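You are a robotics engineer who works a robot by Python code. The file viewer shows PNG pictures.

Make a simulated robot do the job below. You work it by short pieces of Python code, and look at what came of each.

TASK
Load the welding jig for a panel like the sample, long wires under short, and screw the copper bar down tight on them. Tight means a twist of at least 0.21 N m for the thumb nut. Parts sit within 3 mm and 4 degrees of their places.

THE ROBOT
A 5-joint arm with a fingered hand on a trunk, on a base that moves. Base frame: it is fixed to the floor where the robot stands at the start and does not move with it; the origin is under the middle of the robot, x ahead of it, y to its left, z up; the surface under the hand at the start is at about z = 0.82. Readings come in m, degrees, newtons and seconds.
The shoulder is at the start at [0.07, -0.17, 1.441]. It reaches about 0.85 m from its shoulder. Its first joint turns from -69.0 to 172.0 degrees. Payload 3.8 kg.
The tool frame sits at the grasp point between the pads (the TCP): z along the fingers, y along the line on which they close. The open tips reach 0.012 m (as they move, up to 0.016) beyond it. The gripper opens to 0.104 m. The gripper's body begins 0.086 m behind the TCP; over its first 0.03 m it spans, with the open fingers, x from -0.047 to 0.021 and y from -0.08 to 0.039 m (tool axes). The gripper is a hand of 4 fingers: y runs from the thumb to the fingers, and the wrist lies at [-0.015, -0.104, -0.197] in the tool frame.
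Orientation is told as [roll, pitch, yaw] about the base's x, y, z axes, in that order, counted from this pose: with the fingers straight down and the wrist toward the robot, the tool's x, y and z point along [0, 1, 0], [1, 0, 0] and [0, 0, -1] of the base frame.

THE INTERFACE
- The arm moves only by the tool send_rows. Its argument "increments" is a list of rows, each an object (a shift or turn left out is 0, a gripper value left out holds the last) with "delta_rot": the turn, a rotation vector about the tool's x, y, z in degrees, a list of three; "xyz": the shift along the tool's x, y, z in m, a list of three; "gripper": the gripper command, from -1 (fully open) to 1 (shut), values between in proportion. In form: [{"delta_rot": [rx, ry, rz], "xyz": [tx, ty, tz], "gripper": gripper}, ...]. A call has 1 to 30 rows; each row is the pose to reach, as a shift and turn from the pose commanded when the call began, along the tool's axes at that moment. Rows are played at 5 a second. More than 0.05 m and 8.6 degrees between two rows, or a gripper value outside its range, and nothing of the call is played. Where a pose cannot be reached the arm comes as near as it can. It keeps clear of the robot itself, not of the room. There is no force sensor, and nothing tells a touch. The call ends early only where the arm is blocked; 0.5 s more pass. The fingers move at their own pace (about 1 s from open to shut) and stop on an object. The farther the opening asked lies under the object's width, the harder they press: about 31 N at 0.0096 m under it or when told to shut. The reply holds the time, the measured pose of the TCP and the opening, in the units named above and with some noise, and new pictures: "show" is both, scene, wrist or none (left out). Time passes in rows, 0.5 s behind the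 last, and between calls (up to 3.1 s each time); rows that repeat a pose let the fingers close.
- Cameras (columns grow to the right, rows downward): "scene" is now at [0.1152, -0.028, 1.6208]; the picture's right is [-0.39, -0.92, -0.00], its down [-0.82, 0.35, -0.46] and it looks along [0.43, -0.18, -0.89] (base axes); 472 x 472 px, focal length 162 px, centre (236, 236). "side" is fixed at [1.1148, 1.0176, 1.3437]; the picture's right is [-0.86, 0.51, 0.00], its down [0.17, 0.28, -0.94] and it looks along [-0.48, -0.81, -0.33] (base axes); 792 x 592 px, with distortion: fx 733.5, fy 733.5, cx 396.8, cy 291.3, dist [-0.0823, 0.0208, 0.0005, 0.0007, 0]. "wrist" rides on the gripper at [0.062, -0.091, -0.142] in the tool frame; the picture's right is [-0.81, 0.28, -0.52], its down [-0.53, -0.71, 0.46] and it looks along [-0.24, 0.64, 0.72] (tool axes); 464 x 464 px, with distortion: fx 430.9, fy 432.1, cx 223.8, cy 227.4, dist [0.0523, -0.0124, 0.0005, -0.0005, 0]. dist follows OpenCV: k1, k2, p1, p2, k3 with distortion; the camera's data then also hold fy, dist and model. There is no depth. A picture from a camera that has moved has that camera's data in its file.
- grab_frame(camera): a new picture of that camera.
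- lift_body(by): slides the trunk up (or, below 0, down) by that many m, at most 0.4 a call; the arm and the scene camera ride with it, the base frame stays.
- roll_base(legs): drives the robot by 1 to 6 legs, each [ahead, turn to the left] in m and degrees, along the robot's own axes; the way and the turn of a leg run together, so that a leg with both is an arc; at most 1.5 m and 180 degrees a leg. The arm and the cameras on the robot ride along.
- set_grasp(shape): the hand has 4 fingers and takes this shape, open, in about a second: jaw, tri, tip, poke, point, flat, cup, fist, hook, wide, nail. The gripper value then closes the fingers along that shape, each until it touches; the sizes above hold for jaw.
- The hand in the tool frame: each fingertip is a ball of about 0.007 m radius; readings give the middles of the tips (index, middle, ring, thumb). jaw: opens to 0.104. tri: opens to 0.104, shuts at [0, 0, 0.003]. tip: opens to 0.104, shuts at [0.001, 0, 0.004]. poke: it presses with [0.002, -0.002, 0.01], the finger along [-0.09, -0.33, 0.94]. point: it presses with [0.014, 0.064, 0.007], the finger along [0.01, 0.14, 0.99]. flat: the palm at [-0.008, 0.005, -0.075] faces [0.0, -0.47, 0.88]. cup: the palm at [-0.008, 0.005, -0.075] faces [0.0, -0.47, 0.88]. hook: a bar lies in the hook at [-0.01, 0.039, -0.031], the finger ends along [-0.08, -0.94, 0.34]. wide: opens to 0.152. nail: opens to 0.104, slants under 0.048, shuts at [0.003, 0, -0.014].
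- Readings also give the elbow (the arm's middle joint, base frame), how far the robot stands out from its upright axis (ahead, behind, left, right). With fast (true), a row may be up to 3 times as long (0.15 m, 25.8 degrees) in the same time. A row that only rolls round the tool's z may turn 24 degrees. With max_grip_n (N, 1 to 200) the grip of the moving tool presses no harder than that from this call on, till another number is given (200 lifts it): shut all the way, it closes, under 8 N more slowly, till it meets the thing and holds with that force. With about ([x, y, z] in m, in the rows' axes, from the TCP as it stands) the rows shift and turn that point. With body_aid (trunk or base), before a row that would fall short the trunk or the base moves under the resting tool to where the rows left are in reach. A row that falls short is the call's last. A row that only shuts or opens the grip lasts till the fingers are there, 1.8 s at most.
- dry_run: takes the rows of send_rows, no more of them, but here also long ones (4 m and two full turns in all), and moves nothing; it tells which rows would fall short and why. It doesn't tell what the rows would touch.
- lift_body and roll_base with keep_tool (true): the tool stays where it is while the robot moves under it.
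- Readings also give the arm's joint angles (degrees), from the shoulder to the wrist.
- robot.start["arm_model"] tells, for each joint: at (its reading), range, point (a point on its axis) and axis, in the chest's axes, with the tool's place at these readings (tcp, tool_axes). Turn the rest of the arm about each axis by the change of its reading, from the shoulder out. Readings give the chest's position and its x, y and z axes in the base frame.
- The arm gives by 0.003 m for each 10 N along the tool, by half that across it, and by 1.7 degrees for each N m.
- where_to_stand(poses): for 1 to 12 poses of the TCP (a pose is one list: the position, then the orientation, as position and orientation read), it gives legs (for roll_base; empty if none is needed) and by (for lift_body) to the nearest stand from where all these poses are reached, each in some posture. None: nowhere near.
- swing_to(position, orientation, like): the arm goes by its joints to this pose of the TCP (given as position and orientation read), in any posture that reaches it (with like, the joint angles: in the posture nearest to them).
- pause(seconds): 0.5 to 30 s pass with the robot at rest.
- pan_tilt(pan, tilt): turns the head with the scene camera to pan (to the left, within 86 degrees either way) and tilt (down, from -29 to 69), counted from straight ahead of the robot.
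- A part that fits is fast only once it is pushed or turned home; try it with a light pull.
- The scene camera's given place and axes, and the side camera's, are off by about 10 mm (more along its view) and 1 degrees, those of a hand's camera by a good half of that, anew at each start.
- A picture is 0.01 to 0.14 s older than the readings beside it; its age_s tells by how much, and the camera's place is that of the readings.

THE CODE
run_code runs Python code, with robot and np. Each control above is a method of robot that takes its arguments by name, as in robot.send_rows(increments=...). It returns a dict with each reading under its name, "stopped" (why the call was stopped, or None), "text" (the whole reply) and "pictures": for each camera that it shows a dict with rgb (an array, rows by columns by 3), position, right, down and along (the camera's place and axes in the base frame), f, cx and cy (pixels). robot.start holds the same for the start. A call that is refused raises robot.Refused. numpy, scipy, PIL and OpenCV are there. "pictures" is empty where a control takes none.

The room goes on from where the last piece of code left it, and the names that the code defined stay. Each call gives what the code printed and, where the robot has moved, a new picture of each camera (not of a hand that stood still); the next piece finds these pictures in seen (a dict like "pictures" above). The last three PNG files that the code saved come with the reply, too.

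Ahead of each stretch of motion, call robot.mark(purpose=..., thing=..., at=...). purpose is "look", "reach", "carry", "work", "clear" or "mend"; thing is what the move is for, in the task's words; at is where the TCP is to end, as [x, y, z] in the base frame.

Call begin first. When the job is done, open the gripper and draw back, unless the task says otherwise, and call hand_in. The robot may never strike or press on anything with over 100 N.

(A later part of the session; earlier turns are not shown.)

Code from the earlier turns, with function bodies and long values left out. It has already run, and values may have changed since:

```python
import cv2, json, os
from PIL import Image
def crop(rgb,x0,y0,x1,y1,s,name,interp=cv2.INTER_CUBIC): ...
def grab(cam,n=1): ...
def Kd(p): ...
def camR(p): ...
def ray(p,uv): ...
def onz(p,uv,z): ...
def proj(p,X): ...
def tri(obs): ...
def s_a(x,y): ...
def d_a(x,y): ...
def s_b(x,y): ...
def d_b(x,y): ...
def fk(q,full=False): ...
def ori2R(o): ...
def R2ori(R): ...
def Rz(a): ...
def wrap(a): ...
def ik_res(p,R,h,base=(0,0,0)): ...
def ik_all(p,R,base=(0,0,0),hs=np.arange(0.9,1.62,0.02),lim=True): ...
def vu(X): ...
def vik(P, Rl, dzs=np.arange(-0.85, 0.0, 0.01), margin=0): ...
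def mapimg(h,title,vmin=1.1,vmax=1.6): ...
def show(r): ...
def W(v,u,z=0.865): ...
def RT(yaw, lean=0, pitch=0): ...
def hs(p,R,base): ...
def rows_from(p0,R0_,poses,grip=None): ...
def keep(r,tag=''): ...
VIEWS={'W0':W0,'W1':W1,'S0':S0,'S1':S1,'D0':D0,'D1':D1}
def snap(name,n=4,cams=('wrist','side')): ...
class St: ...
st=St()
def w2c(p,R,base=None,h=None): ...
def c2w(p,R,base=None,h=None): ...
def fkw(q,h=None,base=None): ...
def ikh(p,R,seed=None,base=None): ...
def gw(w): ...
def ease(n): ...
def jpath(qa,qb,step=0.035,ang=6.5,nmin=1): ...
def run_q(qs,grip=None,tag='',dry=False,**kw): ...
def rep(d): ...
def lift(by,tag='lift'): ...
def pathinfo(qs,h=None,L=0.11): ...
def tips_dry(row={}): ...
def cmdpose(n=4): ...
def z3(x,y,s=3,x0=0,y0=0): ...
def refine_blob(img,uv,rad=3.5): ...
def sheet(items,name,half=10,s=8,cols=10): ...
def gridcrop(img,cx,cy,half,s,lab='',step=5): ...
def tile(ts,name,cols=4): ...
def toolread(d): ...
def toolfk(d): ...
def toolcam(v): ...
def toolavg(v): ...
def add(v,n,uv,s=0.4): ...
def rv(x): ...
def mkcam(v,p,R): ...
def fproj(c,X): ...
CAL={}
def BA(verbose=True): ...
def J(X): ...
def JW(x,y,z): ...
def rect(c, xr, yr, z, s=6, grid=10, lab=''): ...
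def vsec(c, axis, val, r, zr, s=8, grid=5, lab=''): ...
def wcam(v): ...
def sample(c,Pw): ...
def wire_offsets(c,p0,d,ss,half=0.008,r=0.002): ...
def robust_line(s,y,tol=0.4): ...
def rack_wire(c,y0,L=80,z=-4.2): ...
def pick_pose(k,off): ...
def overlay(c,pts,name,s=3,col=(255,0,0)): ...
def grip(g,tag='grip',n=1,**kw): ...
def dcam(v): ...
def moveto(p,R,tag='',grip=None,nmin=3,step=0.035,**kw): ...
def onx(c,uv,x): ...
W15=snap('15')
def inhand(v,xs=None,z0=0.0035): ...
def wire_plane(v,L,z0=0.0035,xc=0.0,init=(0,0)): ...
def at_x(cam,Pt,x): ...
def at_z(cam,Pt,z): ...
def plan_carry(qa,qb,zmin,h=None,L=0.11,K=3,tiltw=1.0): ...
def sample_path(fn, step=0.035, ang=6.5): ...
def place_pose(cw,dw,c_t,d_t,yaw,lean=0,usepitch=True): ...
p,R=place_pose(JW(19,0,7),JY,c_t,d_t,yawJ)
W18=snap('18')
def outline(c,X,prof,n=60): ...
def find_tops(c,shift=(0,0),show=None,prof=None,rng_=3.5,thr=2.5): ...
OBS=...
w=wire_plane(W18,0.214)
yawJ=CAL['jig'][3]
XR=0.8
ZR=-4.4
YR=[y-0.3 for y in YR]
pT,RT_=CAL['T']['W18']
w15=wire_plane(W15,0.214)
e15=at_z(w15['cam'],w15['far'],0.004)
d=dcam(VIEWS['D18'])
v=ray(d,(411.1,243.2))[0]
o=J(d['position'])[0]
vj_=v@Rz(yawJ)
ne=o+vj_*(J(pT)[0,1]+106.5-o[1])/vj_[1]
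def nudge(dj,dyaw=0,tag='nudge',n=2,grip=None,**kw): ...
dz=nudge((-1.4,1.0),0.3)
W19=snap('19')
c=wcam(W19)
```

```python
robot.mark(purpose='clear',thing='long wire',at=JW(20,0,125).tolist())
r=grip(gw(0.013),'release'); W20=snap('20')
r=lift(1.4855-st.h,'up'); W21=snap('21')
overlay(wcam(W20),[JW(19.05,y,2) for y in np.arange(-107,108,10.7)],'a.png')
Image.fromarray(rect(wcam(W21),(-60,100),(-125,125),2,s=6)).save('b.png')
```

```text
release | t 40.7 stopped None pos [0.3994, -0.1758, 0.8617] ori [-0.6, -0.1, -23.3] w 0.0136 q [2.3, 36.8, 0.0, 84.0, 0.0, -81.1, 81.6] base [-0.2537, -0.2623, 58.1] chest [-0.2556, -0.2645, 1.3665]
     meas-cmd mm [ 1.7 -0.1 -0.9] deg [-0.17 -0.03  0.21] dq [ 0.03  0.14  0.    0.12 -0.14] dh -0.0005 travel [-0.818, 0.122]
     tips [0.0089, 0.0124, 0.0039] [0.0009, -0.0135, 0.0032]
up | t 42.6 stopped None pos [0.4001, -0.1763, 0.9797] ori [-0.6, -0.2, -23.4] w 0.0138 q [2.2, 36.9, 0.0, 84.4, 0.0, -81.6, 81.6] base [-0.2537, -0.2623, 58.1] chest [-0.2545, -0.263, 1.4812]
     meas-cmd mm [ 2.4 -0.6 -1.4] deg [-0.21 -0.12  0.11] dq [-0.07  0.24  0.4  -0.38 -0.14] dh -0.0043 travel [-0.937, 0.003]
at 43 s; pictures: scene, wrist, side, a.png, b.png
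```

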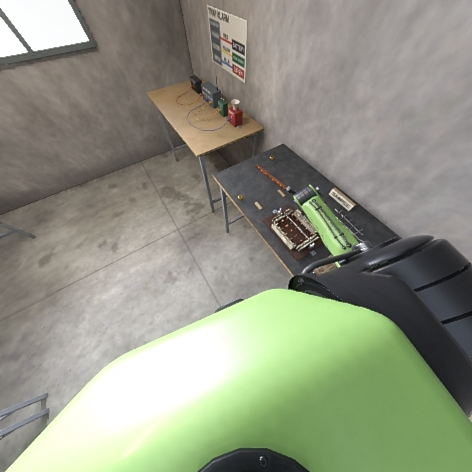

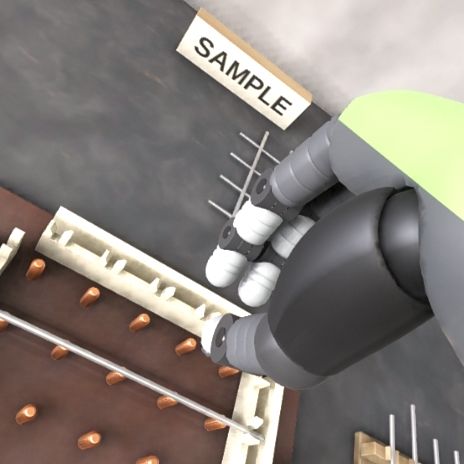

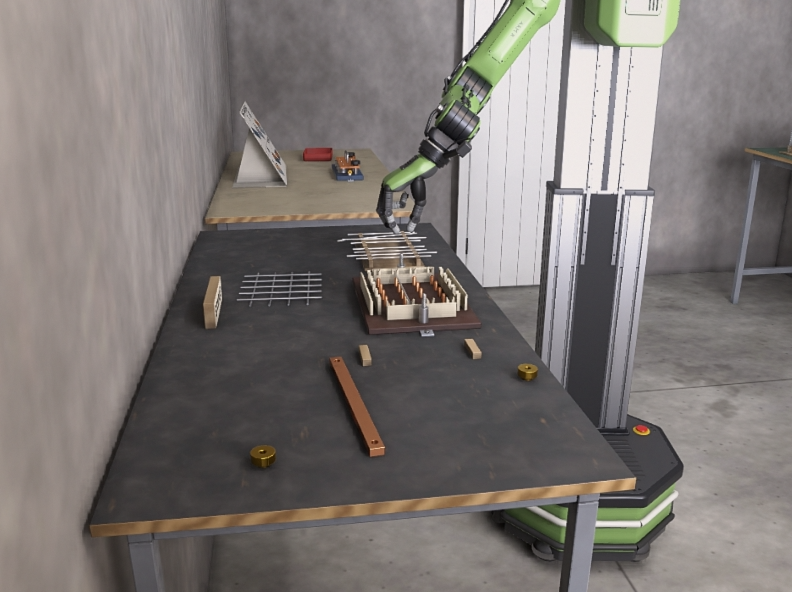

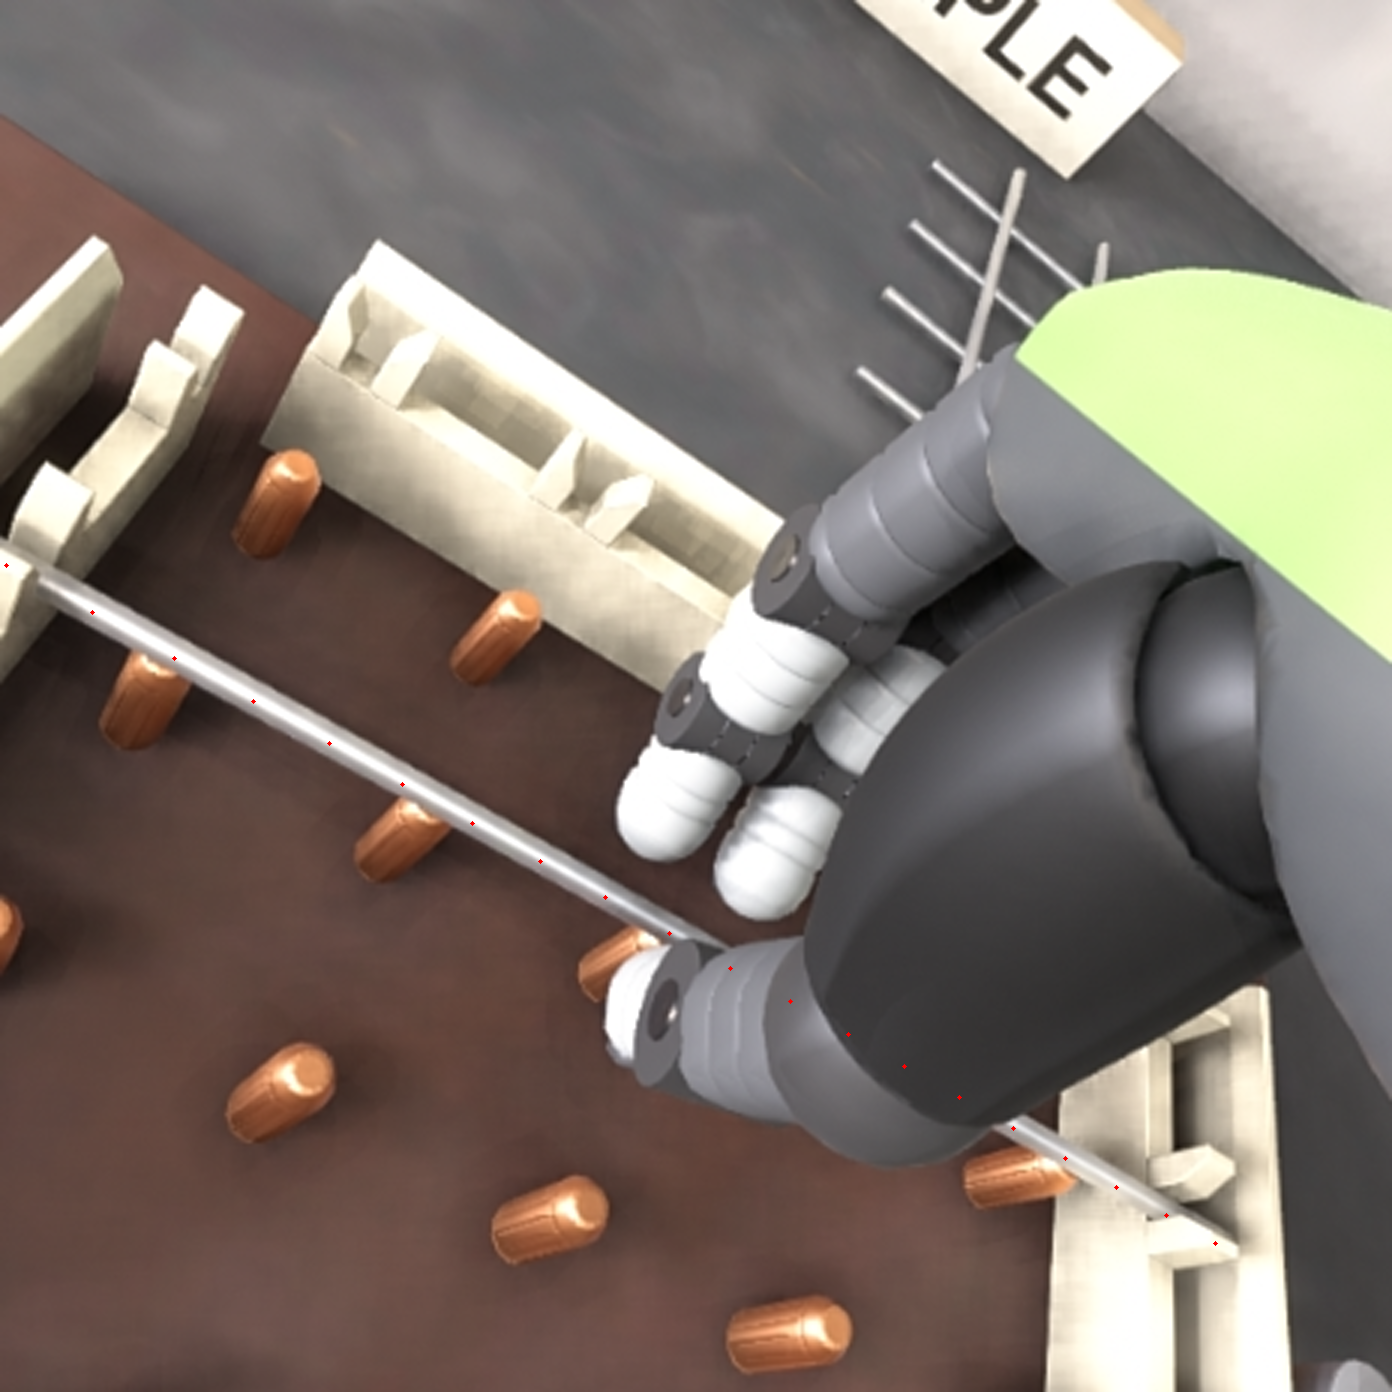

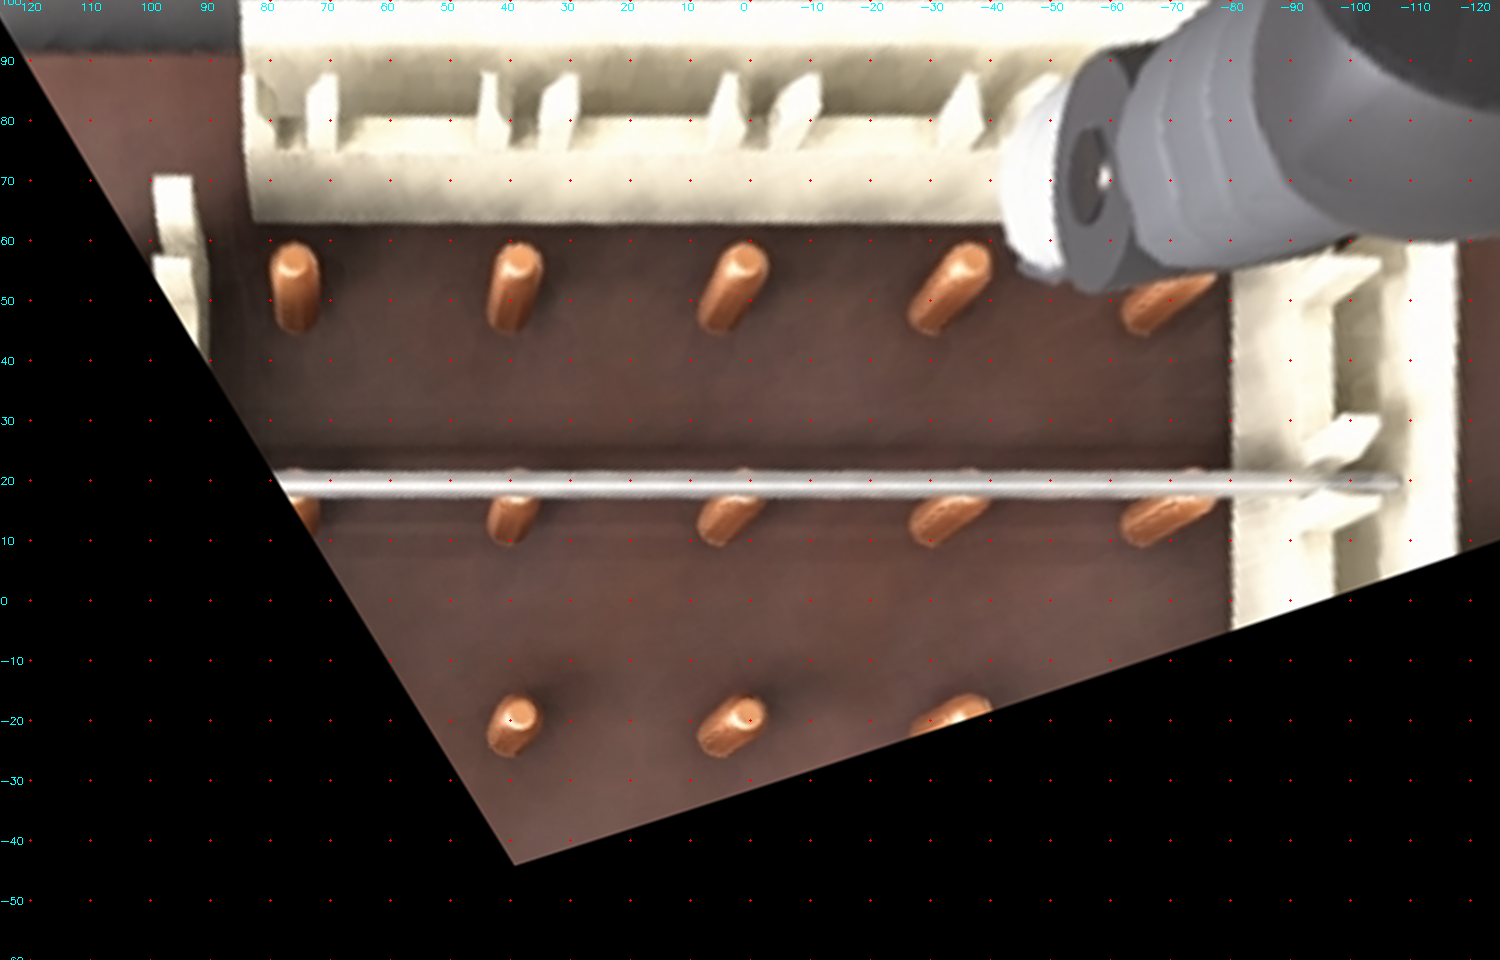

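```python
st.base=st.base+np.array([0.0013,-0.0006,0])
for nm,pp,RR in (('far',JW(57.15,0,12),RT(yawJ-2,-25)),('far',JW(57.15,0,12),RT(yawJ-2,-20)),('near',JW(-57.15,19,12),RT(yawJ-2,8)),('near',JW(-57.15,19,12),RT(yawJ-2,12))):
    print(nm,ikh(pp,RR,st.q))
def go(p,R,zmin=0.915,L=0.02,tag='go',grip=None,seed=None,step=0.04,ang=7.5,**kw):
    qb,hb=ikh(p,R,seed); qs=sample_path(plan_carry(st.q,qb,zmin,L=L),step,ang); info=pathinfo(qs,L=L)
    print('rows',len(qs),'min z',info[:,3:5].min().round(4),'end',info[-1,:3],'h',round(hb,4),'q',np.round(qb))
    t=run_q(qs,dry=True); assert 'every row is in reach' in t,t
    run_q(qs,grip=grip,tag=tag,**kw); return hb
QRACK=np.array([-58,55,60,38,47.])
p=JW(XR,-398.9,-2.0+3.7); R=RT(yawJ+90)
robot.mark(purpose='reach',thing='long wire',at=p.tolist())
hb=go(p,R,seed=QRACK,tag='over7',grip=gw(0.013))
W22=snap('22'); c=wcam(W22); print(J(toolavg(W22)[0]),rack_wire(c,YR[6],z=-2))
Image.fromarray(rect(c,(-125,145),(-470,-350),-4.4,s=4)).save('a.png')
```

```text
Traceback (most recent call last):
  File "code50", line 4, in <module>
    print(nm,ikh(pp,RR,st.q))
             ~~~^^^^^^^^^^^^
  File "code17", line 21, in ikh
    if np.abs(s.fun).max()>1e-3: raise ValueError('ik residual %s'%s.fun)
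                                 ^^^^^^^^^^^^^^^^^^^^^^^^^^^^^^^^^^^^^^^^
ValueError: ik residual [ 0.0003 -0.0346  0.      0.0228  0.0109  0.0239]
at 43 s; pictures: none, as the robot has not moved
```

```python
def go(p,R,zmin=0.915,L=0.02,tag='go',grip=None,seed=None,step=0.04,ang=7.5,**kw):
    qb,hb=ikh(p,R,seed); qs=sample_path(plan_carry(st.q,qb,zmin,L=L),step,ang); info=pathinfo(qs,L=L)
    print('rows',len(qs),'min z',info[:,3:5].min().round(4),'end',info[-1,:3],'h',round(hb,4),'q',np.round(qb))
    t=run_q(qs,dry=True); assert 'every row is in reach' in t,t
    run_q(qs,grip=grip,tag=tag,**kw); return hb
QRACK=np.array([-58,55,60,38,47.])
print(st.base)
for x,y in((57.15,0),(57.15,-19),(57.15,19),(-57.15,19),(-57.15,-19),(-19,0)):
    print(x,y)
    for ln in(-30,-25,-20,-15,-10,0,5,10,15):
        s=ik_all(JW(x,y,12),RT(yawJ-2,ln),st.base,hs=np.arange(0.9,1.6,0.02))
        print('   ',ln,[(round(float(h),3),np.round(q).tolist()) for h,q in s])
```

```text
[-0.2542 -0.2646 58.2   ]
57.15 0
    -30 []
    -25 []
    -20 [(1.123, [6.0, 56.0, 113.0, -109.0, 80.0])]
    -15 [(1.194, [3.0, 51.0, 106.0, -101.0, 83.0])]
    -10 [(1.261, [2.0, 47.0, 97.0, -92.0, 83.0])]
    0 [(1.399, [6.0, 37.0, 71.0, -71.0, 80.0])]
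    5 [(1.469, [14.0, 32.0, 48.0, -55.0, 75.0])]
    10 [(1.507, [33.0, 30.0, 9.0, -34.0, 67.0])]
    15 []
57.15 -19
    -30 []
    -25 [(1.104, [1.0, 62.0, 118.0, -111.0, 85.0])]
    -20 [(1.166, [-2.0, 57.0, 112.0, -104.0, 87.0])]
    -15 [(1.225, [-3.0, 52.0, 105.0, -97.0, 88.0])]
    -10 [(1.286, [-3.0, 47.0, 97.0, -88.0, 87.0])]
    0 [(1.418, [3.0, 37.0, 69.0, -67.0, 81.0])]
    5 [(1.487, [13.0, 32.0, 45.0, -52.0, 76.0])]
    10 []
    15 []
57.15 19
    -30 []
    -25 []
    -20 []
    -15 [(1.149, [10.0, 51.0, 106.0, -106.0, 77.0])]
    -10 [(1.229, [7.0, 46.0, 98.0, -96.0, 79.0])]
    0 [(1.376, [9.0, 37.0, 72.0, -74.0, 78.0])]
    5 [(1.449, [16.0, 32.0, 50.0, -59.0, 74.0])]
    10 [(1.494, [32.0, 30.0, 15.0, -40.0, 67.0])]
    15 []
-57.15 19
    -30 []
    -25 []
    -20 []
    -15 []
    -10 []
    0 [(1.247, [5.0, 37.0, 111.0, -110.0, 80.0])]
    5 [(1.342, [2.0, 32.0, 97.0, -94.0, 82.0])]
    10 [(1.438, [5.0, 27.0, 77.0, -77.0, 81.0])]
    15 [(1.534, [15.0, 22.0, 44.0, -54.0, 77.0])]
-57.15 -19
    -30 []
    -25 []
    -20 []
    -15 []
    -10 []
    0 [(1.307, [-5.0, 37.0, 109.0, -100.0, 86.0])]
    5 [(1.388, [-5.0, 32.0, 95.0, -86.0, 85.0])]
    10 [(1.477, [-0.0, 27.0, 74.0, -70.0, 83.0])]
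    15 [(1.569, [13.0, 22.0, 36.0, -46.0, 77.0])]
-19 0
    -30 []
    -25 []
    -20 []
    -15 []
    -10 []
    0 [(1.332, [-1.0, 37.0, 97.0, -91.0, 84.0])]
    5 [(1.413, [2.0, 32.0, 81.0, -78.0, 82.0])]
    10 [(1.499, [9.0, 27.0, 56.0, -60.0, 79.0])]
    15 [(1.555, [30.0, 24.0, 8.0, -33.0, 71.0])]
at 43 s; pictures: none, as the robot has not moved
```

```python
def jig_boxes(longs=(),shorts=()):
    B=[]
    for s in(1,-1):
        B+=[((-65,65),sorted((s*92.5,s*98.5)),(-20,0)),((-65,65),sorted((s*108.5,s*114)),(-20,9)),(sorted((s*73.3,s*79.3)),(-84,84),(-20,4)),(sorted((s*89,s*94)),(-84,84),(-20,13))]
        for i in range(4): B.append((((i-1.5)*38.1-7.7,(i-1.5)*38.1+7.7),sorted((s*92.5,s*98.5)),(0,12)))
        for j in range(5): B.append((sorted((s*73.3,s*79.3)),((j-2)*38.1-7.7,(j-2)*38.1+7.7),(4,16)))
    for i in range(4):
        for j in range(5): B.append((((i-1.5)*38.1-2.8,(i-1.5)*38.1+2.8),((j-2)*38.1-2.8,(j-2)*38.1+2.8),(-20,0)))
    for x in longs: B.append(((x-1.5,x+1.5),(-107,107),(0,4)))
    for y in shorts: B.append(((-87,87),(y-1.5,y+1.5),(4,8)))
    return np.array(B,float)
def finger_balls(o):
    ch=[[(9,7.3+o,3.8,7),(9.5,15.5+o*.8,-10.5,7.7),(11,26+o*.5,-32,9)],[(-9,7.3+o,4,7),(-9,17.5+o*.8,-10,7.7),(-9,32+o*.5,-29,9)],[(0,-7.8-o,2.8,7.2),(0,-18.5-o,-16.5,8.7),(0,-28-o,-45,11)]]
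    return np.array([np.array(a)+(np.array(b)-np.array(a))*t for c in ch for a,b in zip(c[:-1],c[1:]) for t in np.linspace(0,1,8)])
def clearance(cw,R,B,o,c_t=(0,-0.7,4.3)):
    Rj=Rz(yawJ).T@R; F=finger_balls(o); P_=np.array(cw)+(F[:,:3]-np.array(c_t))@Rj.T
    d=np.linalg.norm(np.maximum(np.maximum(B[None,:,:,0]-P_[:,None],P_[:,None]-B[None,:,:,1]),0),axis=-1)-F[:,3:4]; return d.min()
B=jig_boxes((19.05,))
for nm,x,y,lns in(('far',57.15,0,(0,-10,-15,-18,-20,-25)),('near',-57.15,19,(0,5,8)),('in',-19.05,0,(0,))):
    for ln in lns:
        print(nm,ln,[[ (o,next(z for z in np.arange(2,30,.5) if clearance((x,y,z),RT(yawJ-2,ln),B,o)>0.3)) for o in(0,1.5,3.5)]])
B=jig_boxes((-57.15,-19.05,19.05,57.15))
for y,lns in((76.2,(0,-10,-20,-25)),(38.1,(0,)),(-76.2,(0,5))):
    for ln in lns:
        print('short',y,ln,[[ (o,next(z for z in np.arange(6,30,.5) if clearance((0,y,z),RT(yawJ+88,ln),B,o)>0.3)) for o in(0,1.5,3.5)]],[(round(float(h),3),np.round(q).tolist()) for h,q in ik_all(JW(0,y,14),RT(yawJ+88,ln),st.base)])
```

```text
far 0 [[(0, np.float64(16.5)), (1.5, np.float64(19.0)), (3.5, np.float64(21.5))]]
far -10 [[(0, np.float64(13.5)), (1.5, np.float64(17.0)), (3.5, np.float64(19.5))]]
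far -15 [[(0, np.float64(11.5)), (1.5, np.float64(16.0)), (3.5, np.float64(18.0))]]
far -18 [[(0, np.float64(9.5)), (1.5, np.float64(15.0)), (3.5, np.float64(17.5))]]
far -20 [[(0, np.float64(8.5)), (1.5, np.float64(14.0)), (3.5, np.float64(17.0))]]
far -25 [[(0, np.float64(8.0)), (1.5, np.float64(10.0)), (3.5, np.float64(15.5))]]
near 0 [[(0, np.float64(2.5)), (1.5, np.float64(5.0)), (3.5, np.float64(8.0))]]
near 5 [[(0, np.float64(2.0)), (1.5, np.float64(3.5)), (3.5, np.float64(6.5))]]
near 8 [[(0, np.float64(2.0)), (1.5, np.float64(2.5)), (3.5, np.float64(6.0))]]
in 0 [[(0, np.float64(5.0)), (1.5, np.float64(3.5)), (3.5, np.float64(2.0))]]
short 76.2 0 [[(0, np.float64(12.5)), (1.5, np.float64(14.0)), (3.5, np.float64(17.0))]] [(1.207, [-51.0, 115.0, 90.0, 6.0, 108.0])]
short 76.2 -10 [[(0, np.float64(9.0)), (1.5, np.float64(11.5)), (3.5, np.float64(14.5))]] [(1.193, [-42.0, 103.0, 94.0, 2.0, 97.0])]
short 76.2 -20 [[(0, np.float64(6.0)), (1.5, np.float64(7.0)), (3.5, np.float64(12.0))]] [(1.195, [-33.0, 89.0, 95.0, 2.0, 84.0])]
short 76.2 -25 [[(0, np.float64(6.0)), (1.5, np.float64(6.0)), (3.5, np.float64(10.5))]] [(1.204, [-29.0, 81.0, 94.0, 4.0, 77.0])]
short 38.1 0 [[(0, np.float64(6.0)), (1.5, np.float64(6.0)), (3.5, np.float64(6.0))]] [(1.24, [-52.0, 108.0, 92.0, 4.0, 101.0])]
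short -76.2 0 [[(0, np.float64(6.0)), (1.5, np.float64(6.0)), (3.5, np.float64(6.0))]] [(1.328, [-54.0, 87.0, 91.0, 4.0, 80.0])]
short -76.2 5 [[(0, np.float64(6.0)), (1.5, np.float64(6.0)), (3.5, np.float64(6.0))]] [(1.325, [-58.0, 94.0, 91.0, 3.0, 87.0])]
at 43 s; pictures: none, as the robot has not moved
```

```python
p=JW(XR,-398.9,-2.0+3.7); R=RT(yawJ+90)
robot.mark(purpose='reach',thing='long wire',at=p.tolist())
hb=go(p,R,seed=QRACK,tag='over7')
W22=snap('22'); c=wcam(W22); print(J(toolavg(W22)[0]),rack_wire(c,YR[6],z=-2))
Image.fromarray(rect(c,(-125,145),(-470,-350),-4.4,s=4)).save('a.png')
```

```text
rows 20 min z 0.9149 end [ 0.4205 -0.4135  0.9163] h 1.4225 q [-58.  53.  53.  45.  44.]
over7 | t 47.1 stopped None pos [0.2359, -0.543, 0.913] ori [-0.2, 0.0, 68.6] w 0.0138 q [-58.1, 52.9, 0.0, 52.9, 0.0, 44.7, 44.3] base [-0.2537, -0.2623, 58.1] chest [-0.2555, -0.2654, 1.4841]
     meas-cmd mm [ 0.9 -2.  -3.3] deg [-0.07 -0.19  0.07] dq [ 0.07 -0.05 -0.22  0.04 -0.12] dh -0.0014 travel [-0.937, 0.003]
[[   1.1376 -400.9317   62.6451]] (np.float64(-400.44137610124955), np.float64(0.9187407286414946), np.int64(41), np.float64(-79.90891166163017), np.float64(80.08601649443952), np.float64(0.004))
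at 47 s; pictures: scene, wrist, side, a.png
```

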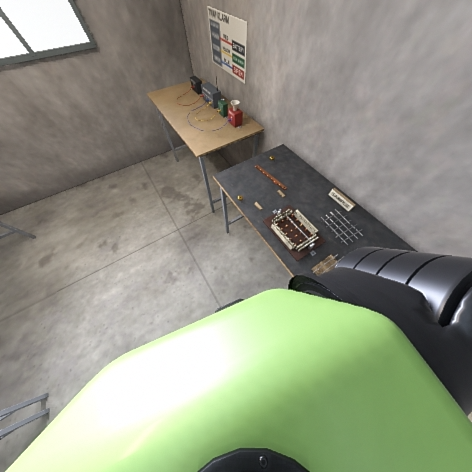

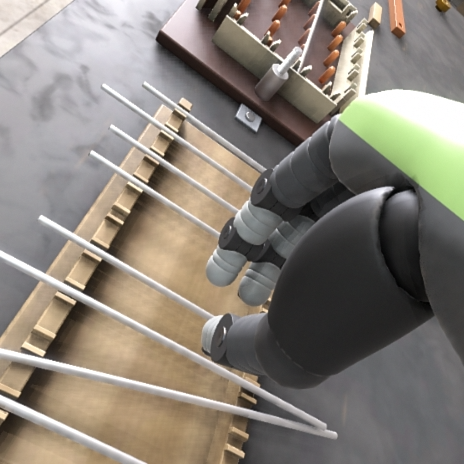

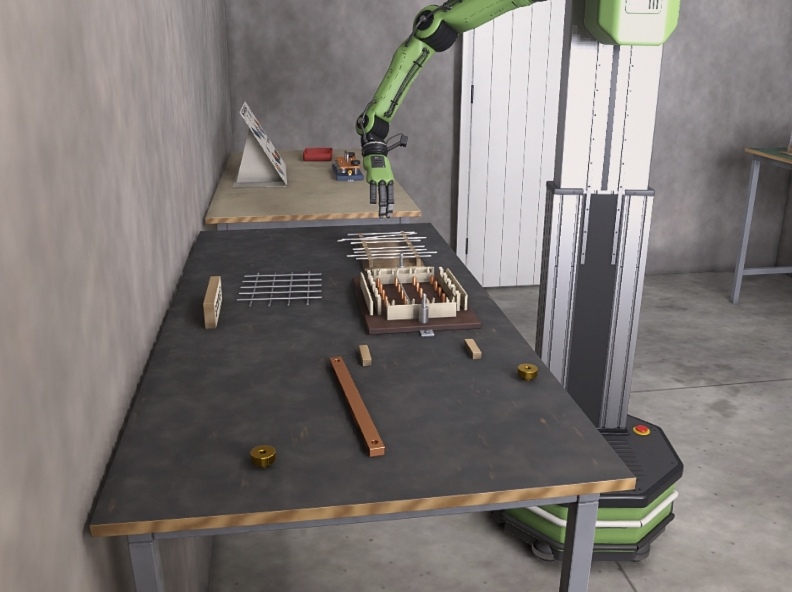

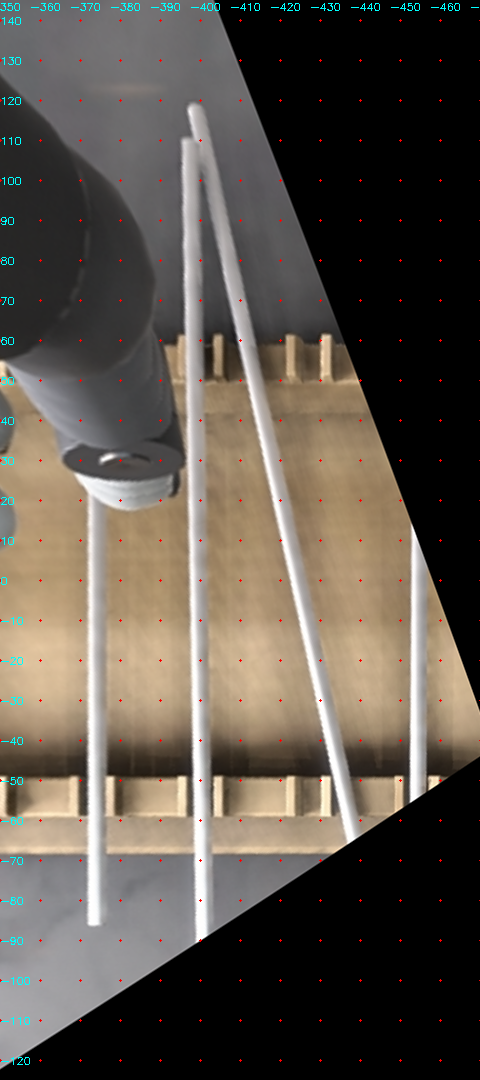

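```python
p_,R_,tp=cmdpose(1); print('cmd',J(p_),R2ori(R_),'mine',J(fkw(st.q)[0]))
r=lift((0.3-63.3)*1e-3,'down7'); W23=snap('23'); print(J(toolavg(W23)[0]),rack_wire(wcam(W23),YR[6],z=-3.2))
r=grip(1,'pinch',max_grip_n=5); W24=snap('24'); print(J(toolavg(W24)[0]))
robot.mark(purpose='carry',thing='long wire',at=JW(57,0,22).tolist())
r=lift(1.4855-st.h,'lift7'); print(r['fingertips']); W25=snap('25'); print(inhand(W25))
p_,R_,tp=cmdpose(1); print('cmd',J(p_),R2ori(R_),'mine',J(fkw(st.q)[0]),'meas',J(toolavg(W25)[0]))
w=wire_plane(W24,0.214); print('on rack',at_z(w['cam'],w['far'],0.002)*1e3,at_z(w['cam'],w['P'](0),0.0035)*1e3)
w=wire_plane(W25,0.214); print('in hand',at_x(w['cam'],w['far'],-0.1087)*1e3,at_z(w['cam'],w['P'](0),0.0043)*1e3)
overlay(mkcam(W25,CAL['mp'],CAL['mR']),[[x*1e-3,0,0.0035] for x in np.arange(-107,108,10.7)],'a.png')
crop(VIEWS['D25']['rgb'],330,190,460,270,8,'b.png',cv2.INTER_LANCZOS4);
```

```text
cmd [[   0.7941 -399.1144   63.6213]] [-0.089   0.0935 68.55  ] mine [[   0.8    -398.9      64.7183]]
down7 | t 48.4 stopped None pos [0.2344, -0.542, 0.8519] ori [-0.2, 0.1, 68.5] w 0.0138 q [-58.0, 52.8, 0.0, 52.9, 0.0, 44.6, 44.2] base [-0.2537, -0.2623, 58.1] chest [-0.2537, -0.2637, 1.4225]
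     meas-cmd mm [-0.6 -1.  -1.4] deg [-0.17 -0.15 -0.03] dq [ 0.17 -0.15 -0.22 -0.06 -0.22] dh 0.0 travel [-0.874, 0.066]
[[   0.3949 -399.9254    0.3676]] (np.float64(-401.07660869429134), np.float64(0.23230991621702612), np.int64(24), np.float64(-79.90984469349588), np.float64(79.41259546734727), np.float64(0.0039000000000000003))
pinch | t 50.0 stopped None pos [0.2353, -0.5403, 0.8526] ori [-0.2, 0.0, 68.6] w 0.0003 q [-58.0, 52.8, 0.0, 52.9, 0.0, 44.6, 44.2] base [-0.2537, -0.2623, 58.1] chest [-0.2535, -0.2632, 1.4225]
     meas-cmd mm [ 0.3  0.7 -0.7] deg [-0.07 -0.19  0.07] dq [ 0.17 -0.15 -0.22 -0.06 -0.22] dh 0.0 travel [-0.874, 0.066]
     tips [0.0091, 0.0063, 0.0045] [0.0003, -0.0075, 0.0037]
[[   0.6349 -398.8078    0.4782]]
lift7 | t 51.4 stopped None pos [0.2333, -0.5415, 0.9134] ori [-0.1, 0.0, 68.6] w 0.0003 q [-58.1, 52.9, 0.0, 53.0, 0.0, 44.6, 44.3] base [-0.2537, -0.2623, 58.1] chest [-0.2549, -0.2643, 1.4849]
     meas-cmd mm [-1.7 -0.5 -2.9] deg [-0.04 -0.09  0.07] dq [ 0.07 -0.05 -0.12 -0.06 -0.12] dh -0.0006 travel [-0.937, 0.003]
[[0.009, 0.0028, 0.0034], [-0.008, 0.0043, 0.0034], [-0.0261, -0.0057, -0.0635], [-0.0004, -0.0058, 0.0015]]
{'off': np.float64(8.78), 'deg': np.float64(-0.16), 'n': 19, 'rng': (np.float64(20.0), np.float64(74.0)), 'w': np.float64(0.0035)}
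cmd [[   0.2449 -398.9122   63.5765]] [-0.0091  0.1127 68.6014] mine [[   0.8    -398.9      64.7183]] meas [[  -0.3579 -400.0805   62.7429]]
on rack [-102.7899   -4.2436    2.    ] [ 0.6169 -3.1457  3.5   ]
in hand [-108.7     -10.4399    3.7604] [ 1.6529 -9.6792  4.3   ]
at 51 s; pictures: scene, wrist, side, a.png, b.png
```

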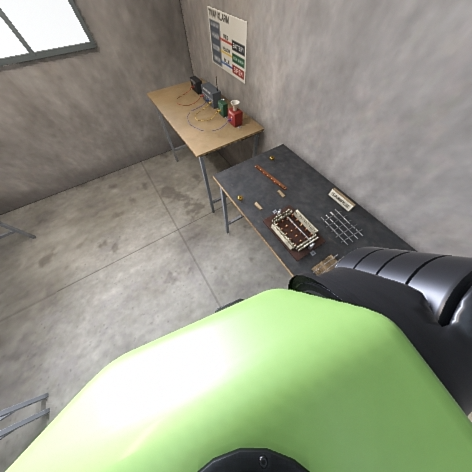

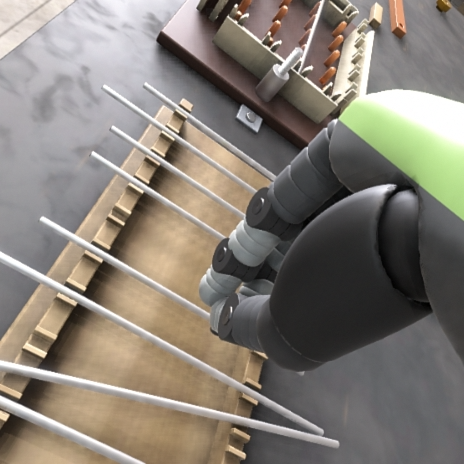

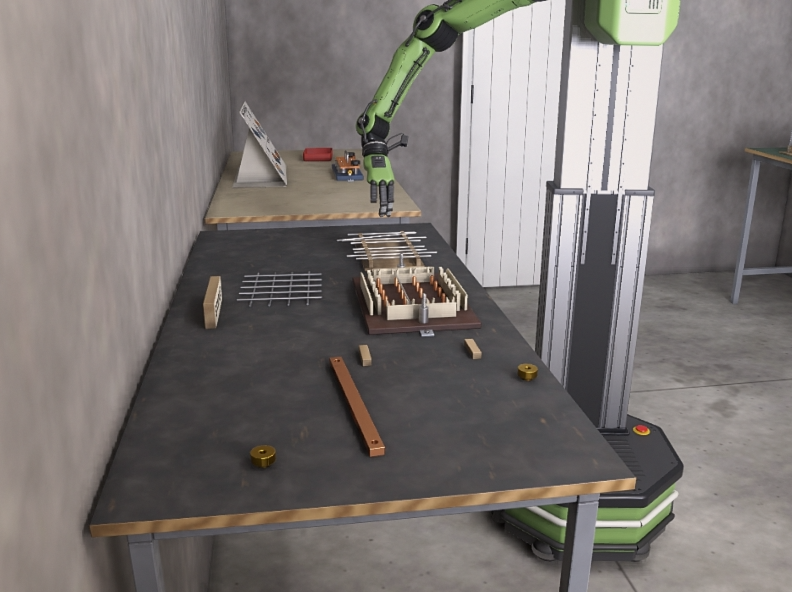

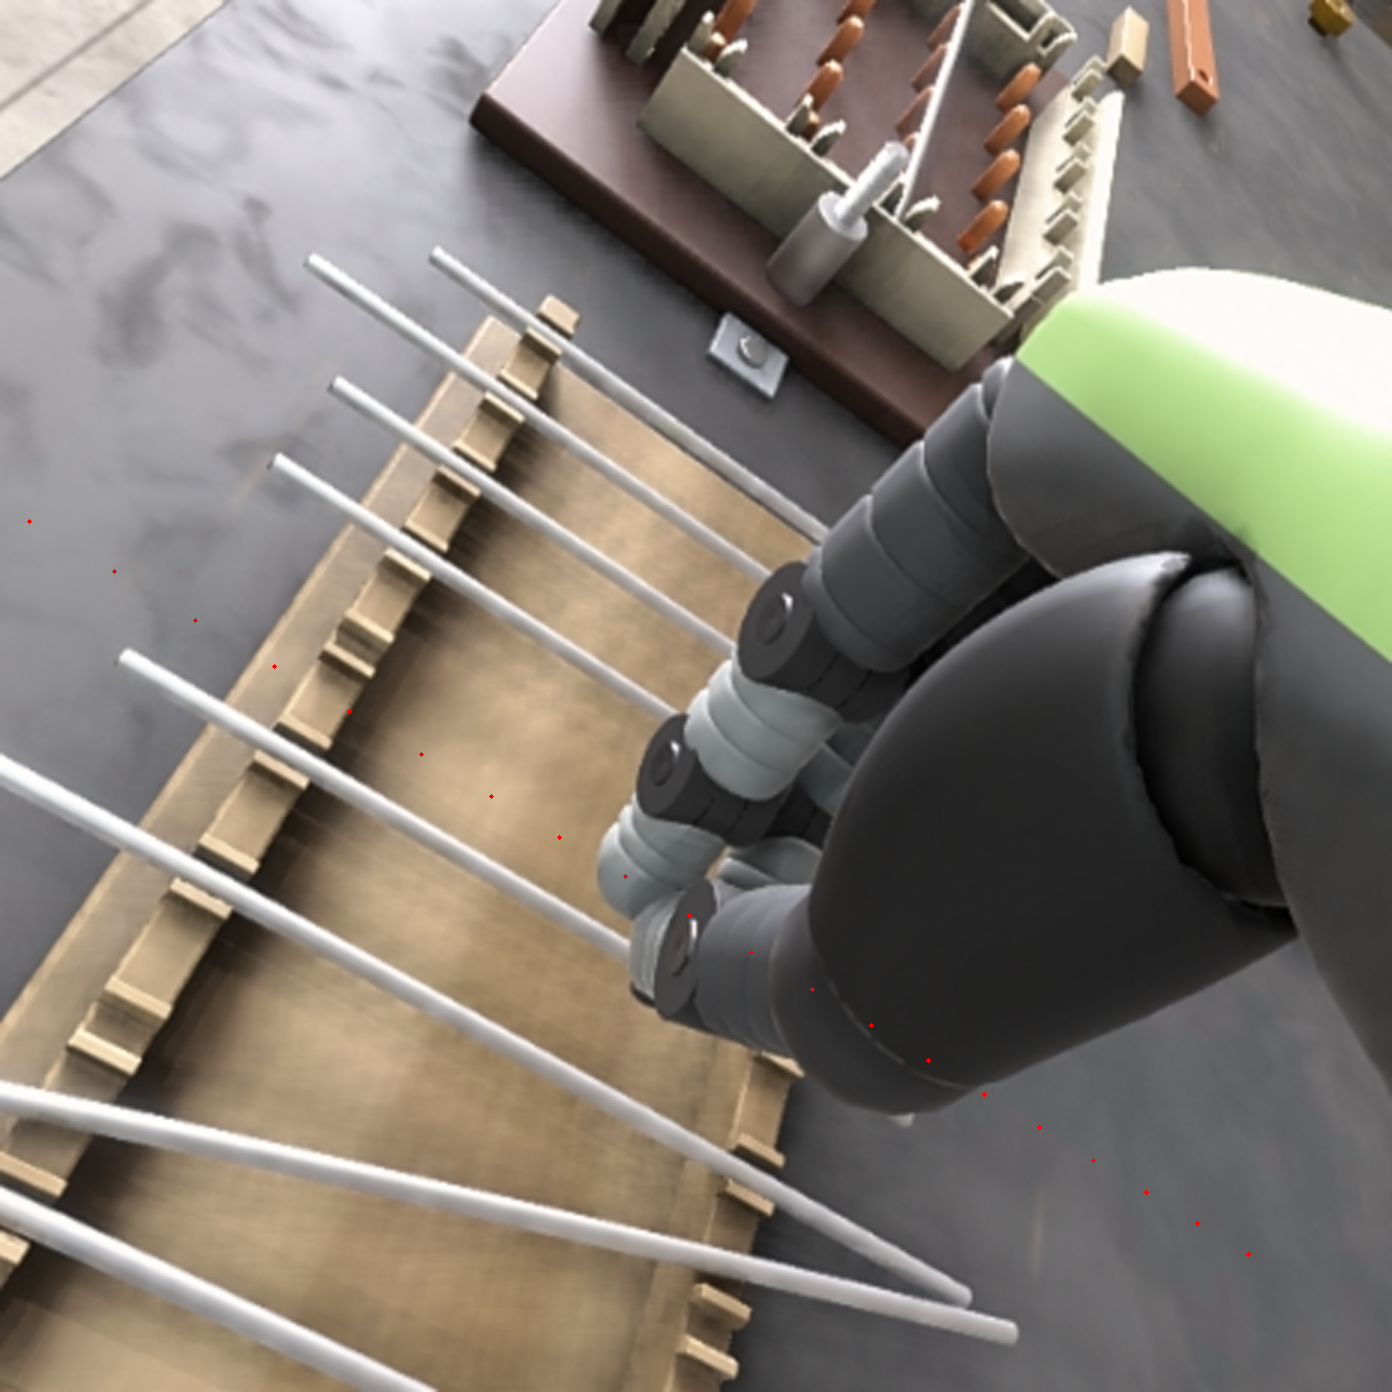

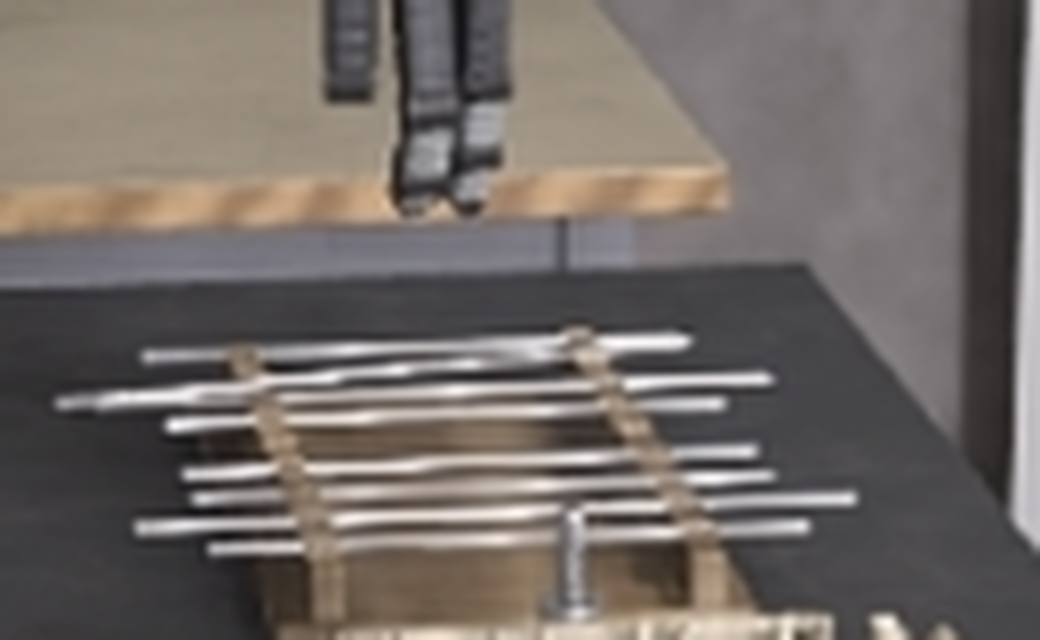

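```python
tile([gridcrop(VIEWS[n]['rgb'],215,300,40,5,n,step=10) for n in('W14','W15','W17','W18','W23','W24','W6','W7')],'a.png')
for n in('W14','W15','W23','W24'):
    v=VIEWS[n]; c=wcam(v); print(n,J(toolavg(v)[0]),inhand(v),[round(rack_wire(c,YR[k],z=-4.4)[0]-YR[k],2) for k in (0,1,2,3,5,6)])
```

```text
W14 [[   0.1529 -347.5154   -1.3293]] {'off': np.float64(-0.6), 'deg': np.float64(0.29), 'n': 29, 'rng': (np.float64(-104.00000000000001), np.float64(80.0)), 'w': np.float64(0.004)} [np.float64(-2.6), np.float64(-0.29), np.float64(-0.85), np.float64(-1.6), np.float64(-1.65), np.float64(0.22)]
W15 [[   0.2275 -346.2709   -0.3491]] {'off': np.float64(0.08), 'deg': np.float64(0.31), 'n': 28, 'rng': (np.float64(-104.00000000000001), np.float64(80.0)), 'w': np.float64(0.004)} [np.float64(-0.62), np.float64(1.33), np.float64(-0.33), np.float64(-0.04), np.float64(-0.21), np.float64(1.12)]
W23 [[   0.3949 -399.9254    0.3676]] {'off': np.float64(0.95), 'deg': np.float64(0.13), 'n': 27, 'rng': (np.float64(-86.0), np.float64(89.0)), 'w': np.float64(0.0039000000000000003)} [np.float64(-3.57), np.float64(-1.86), np.float64(-1.71), np.float64(-0.24), np.float64(0.09), np.float64(-0.91)]
W24 [[   0.6349 -398.8078    0.4782]] {'off': np.float64(2.69), 'deg': np.float64(-0.09), 'n': 22, 'rng': (np.float64(-92.0), np.float64(89.0)), 'w': np.float64(0.00395)} [np.float64(-3.66), np.float64(-1.9), np.float64(-1.79), np.float64(-0.28), np.float64(-2.82), np.float64(-1.57)]
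at 51 s; pictures: a.png
```

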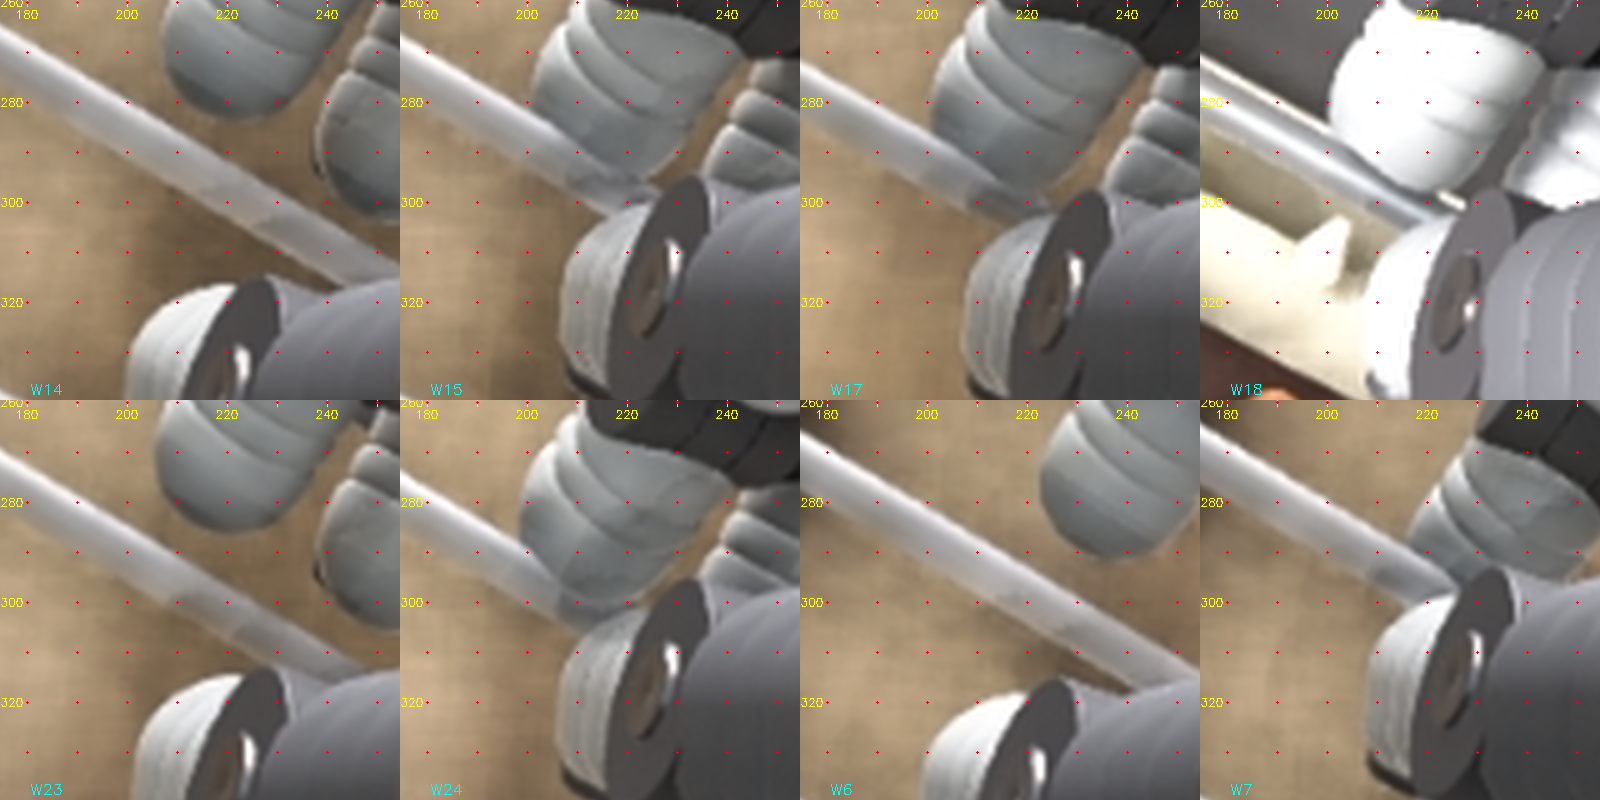

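```python
ZG=ZR+2.2
c=wcam(W25); print([ (k+1,np.round(np.array(rack_wire(c,YR[k],z=-4.4)[:2])-[YR[k],0],2)) for k in (1,2,3,5,6,8)],J(toolavg(W25)[0]))
def down_to(zj,tag='down'):
    return lift((zj-J(fkw(st.q)[0])[0,2])*1e-3,tag)
robot.mark(purpose='mend',thing='long wire',at=JW(XR,-399.4,ZG).tolist())
r=grip(gw(0.013),'open')
r=down_to(ZG,'down7'); W26=snap('26'); print(J(toolavg(W26)[0]),inhand(W26))
tile([gridcrop(VIEWS[n]['rgb'],215,300,40,5,n,step=10) for n in('W14','W23','W26')],'a.png')
c=wcam(W26); print([ (k+1,np.round(np.array(rack_wire(c,YR[k],z=-4.4)[:2])-[YR[k],0],2)) for k in (1,2,3,5,6,8)])
```

```text
[(2, array([-0.42, -0.39])), (3, array([-0.28, -0.4 ])), (4, array([ 0.18, -0.27])), (6, array([-0.93, -0.38])), (7, array([-1.07,  0.  ])), (9, array([-0.2 , -0.42]))] [[  -0.3579 -400.0805   62.7429]]
open | t 52.3 stopped None pos [0.2351, -0.5417, 0.9151] ori [0.0, 0.1, 68.4] w 0.0133 q [-58.2, 53.0, 0.0, 52.9, 0.0, 44.8, 44.4] base [-0.2537, -0.2623, 58.1] chest [-0.255, -0.2642, 1.4849]
     meas-cmd mm [ 0.1 -0.7 -1.2] deg [-0.09  0.04 -0.13] dq [-0.03  0.05 -0.22  0.14 -0.02] dh -0.0006 travel [-0.937, 0.003]
     tips [0.0094, 0.0138, 0.0036] [0.0003, -0.0138, 0.0034]
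down7 | t 53.7 stopped None pos [0.2336, -0.542, 0.8497] ori [-0.2, -0.3, 68.6] w 0.0134 q [-57.9, 52.8, 0.0, 52.6, 0.0, 45.1, 44.1] base [-0.2537, -0.2623, 58.1] chest [-0.2554, -0.2633, 1.4187]
     meas-cmd mm [-1.4 -1.   0.4] deg [ 0.21 -0.3   0.07] dq [ 0.27 -0.15 -0.52  0.44 -0.32] dh 0.0001 travel [-0.87, 0.07]
[[  -0.0879 -399.9347   -2.3286]] {'off': np.float64(-0.2), 'deg': np.float64(-0.14), 'n': 20, 'rng': (np.float64(-83.0), np.float64(77.0)), 'w': np.float64(0.004)}
[(2, array([-0.68, -0.74])), (3, array([-0.69, -0.83])), (4, array([0.45, 1.29])), (6, array([-1.86, -1.27])), (7, array([-1.3 ,  0.12])), (9, array([ 0.04, -0.45]))]
at 54 s; pictures: scene, wrist, side, a.png
```

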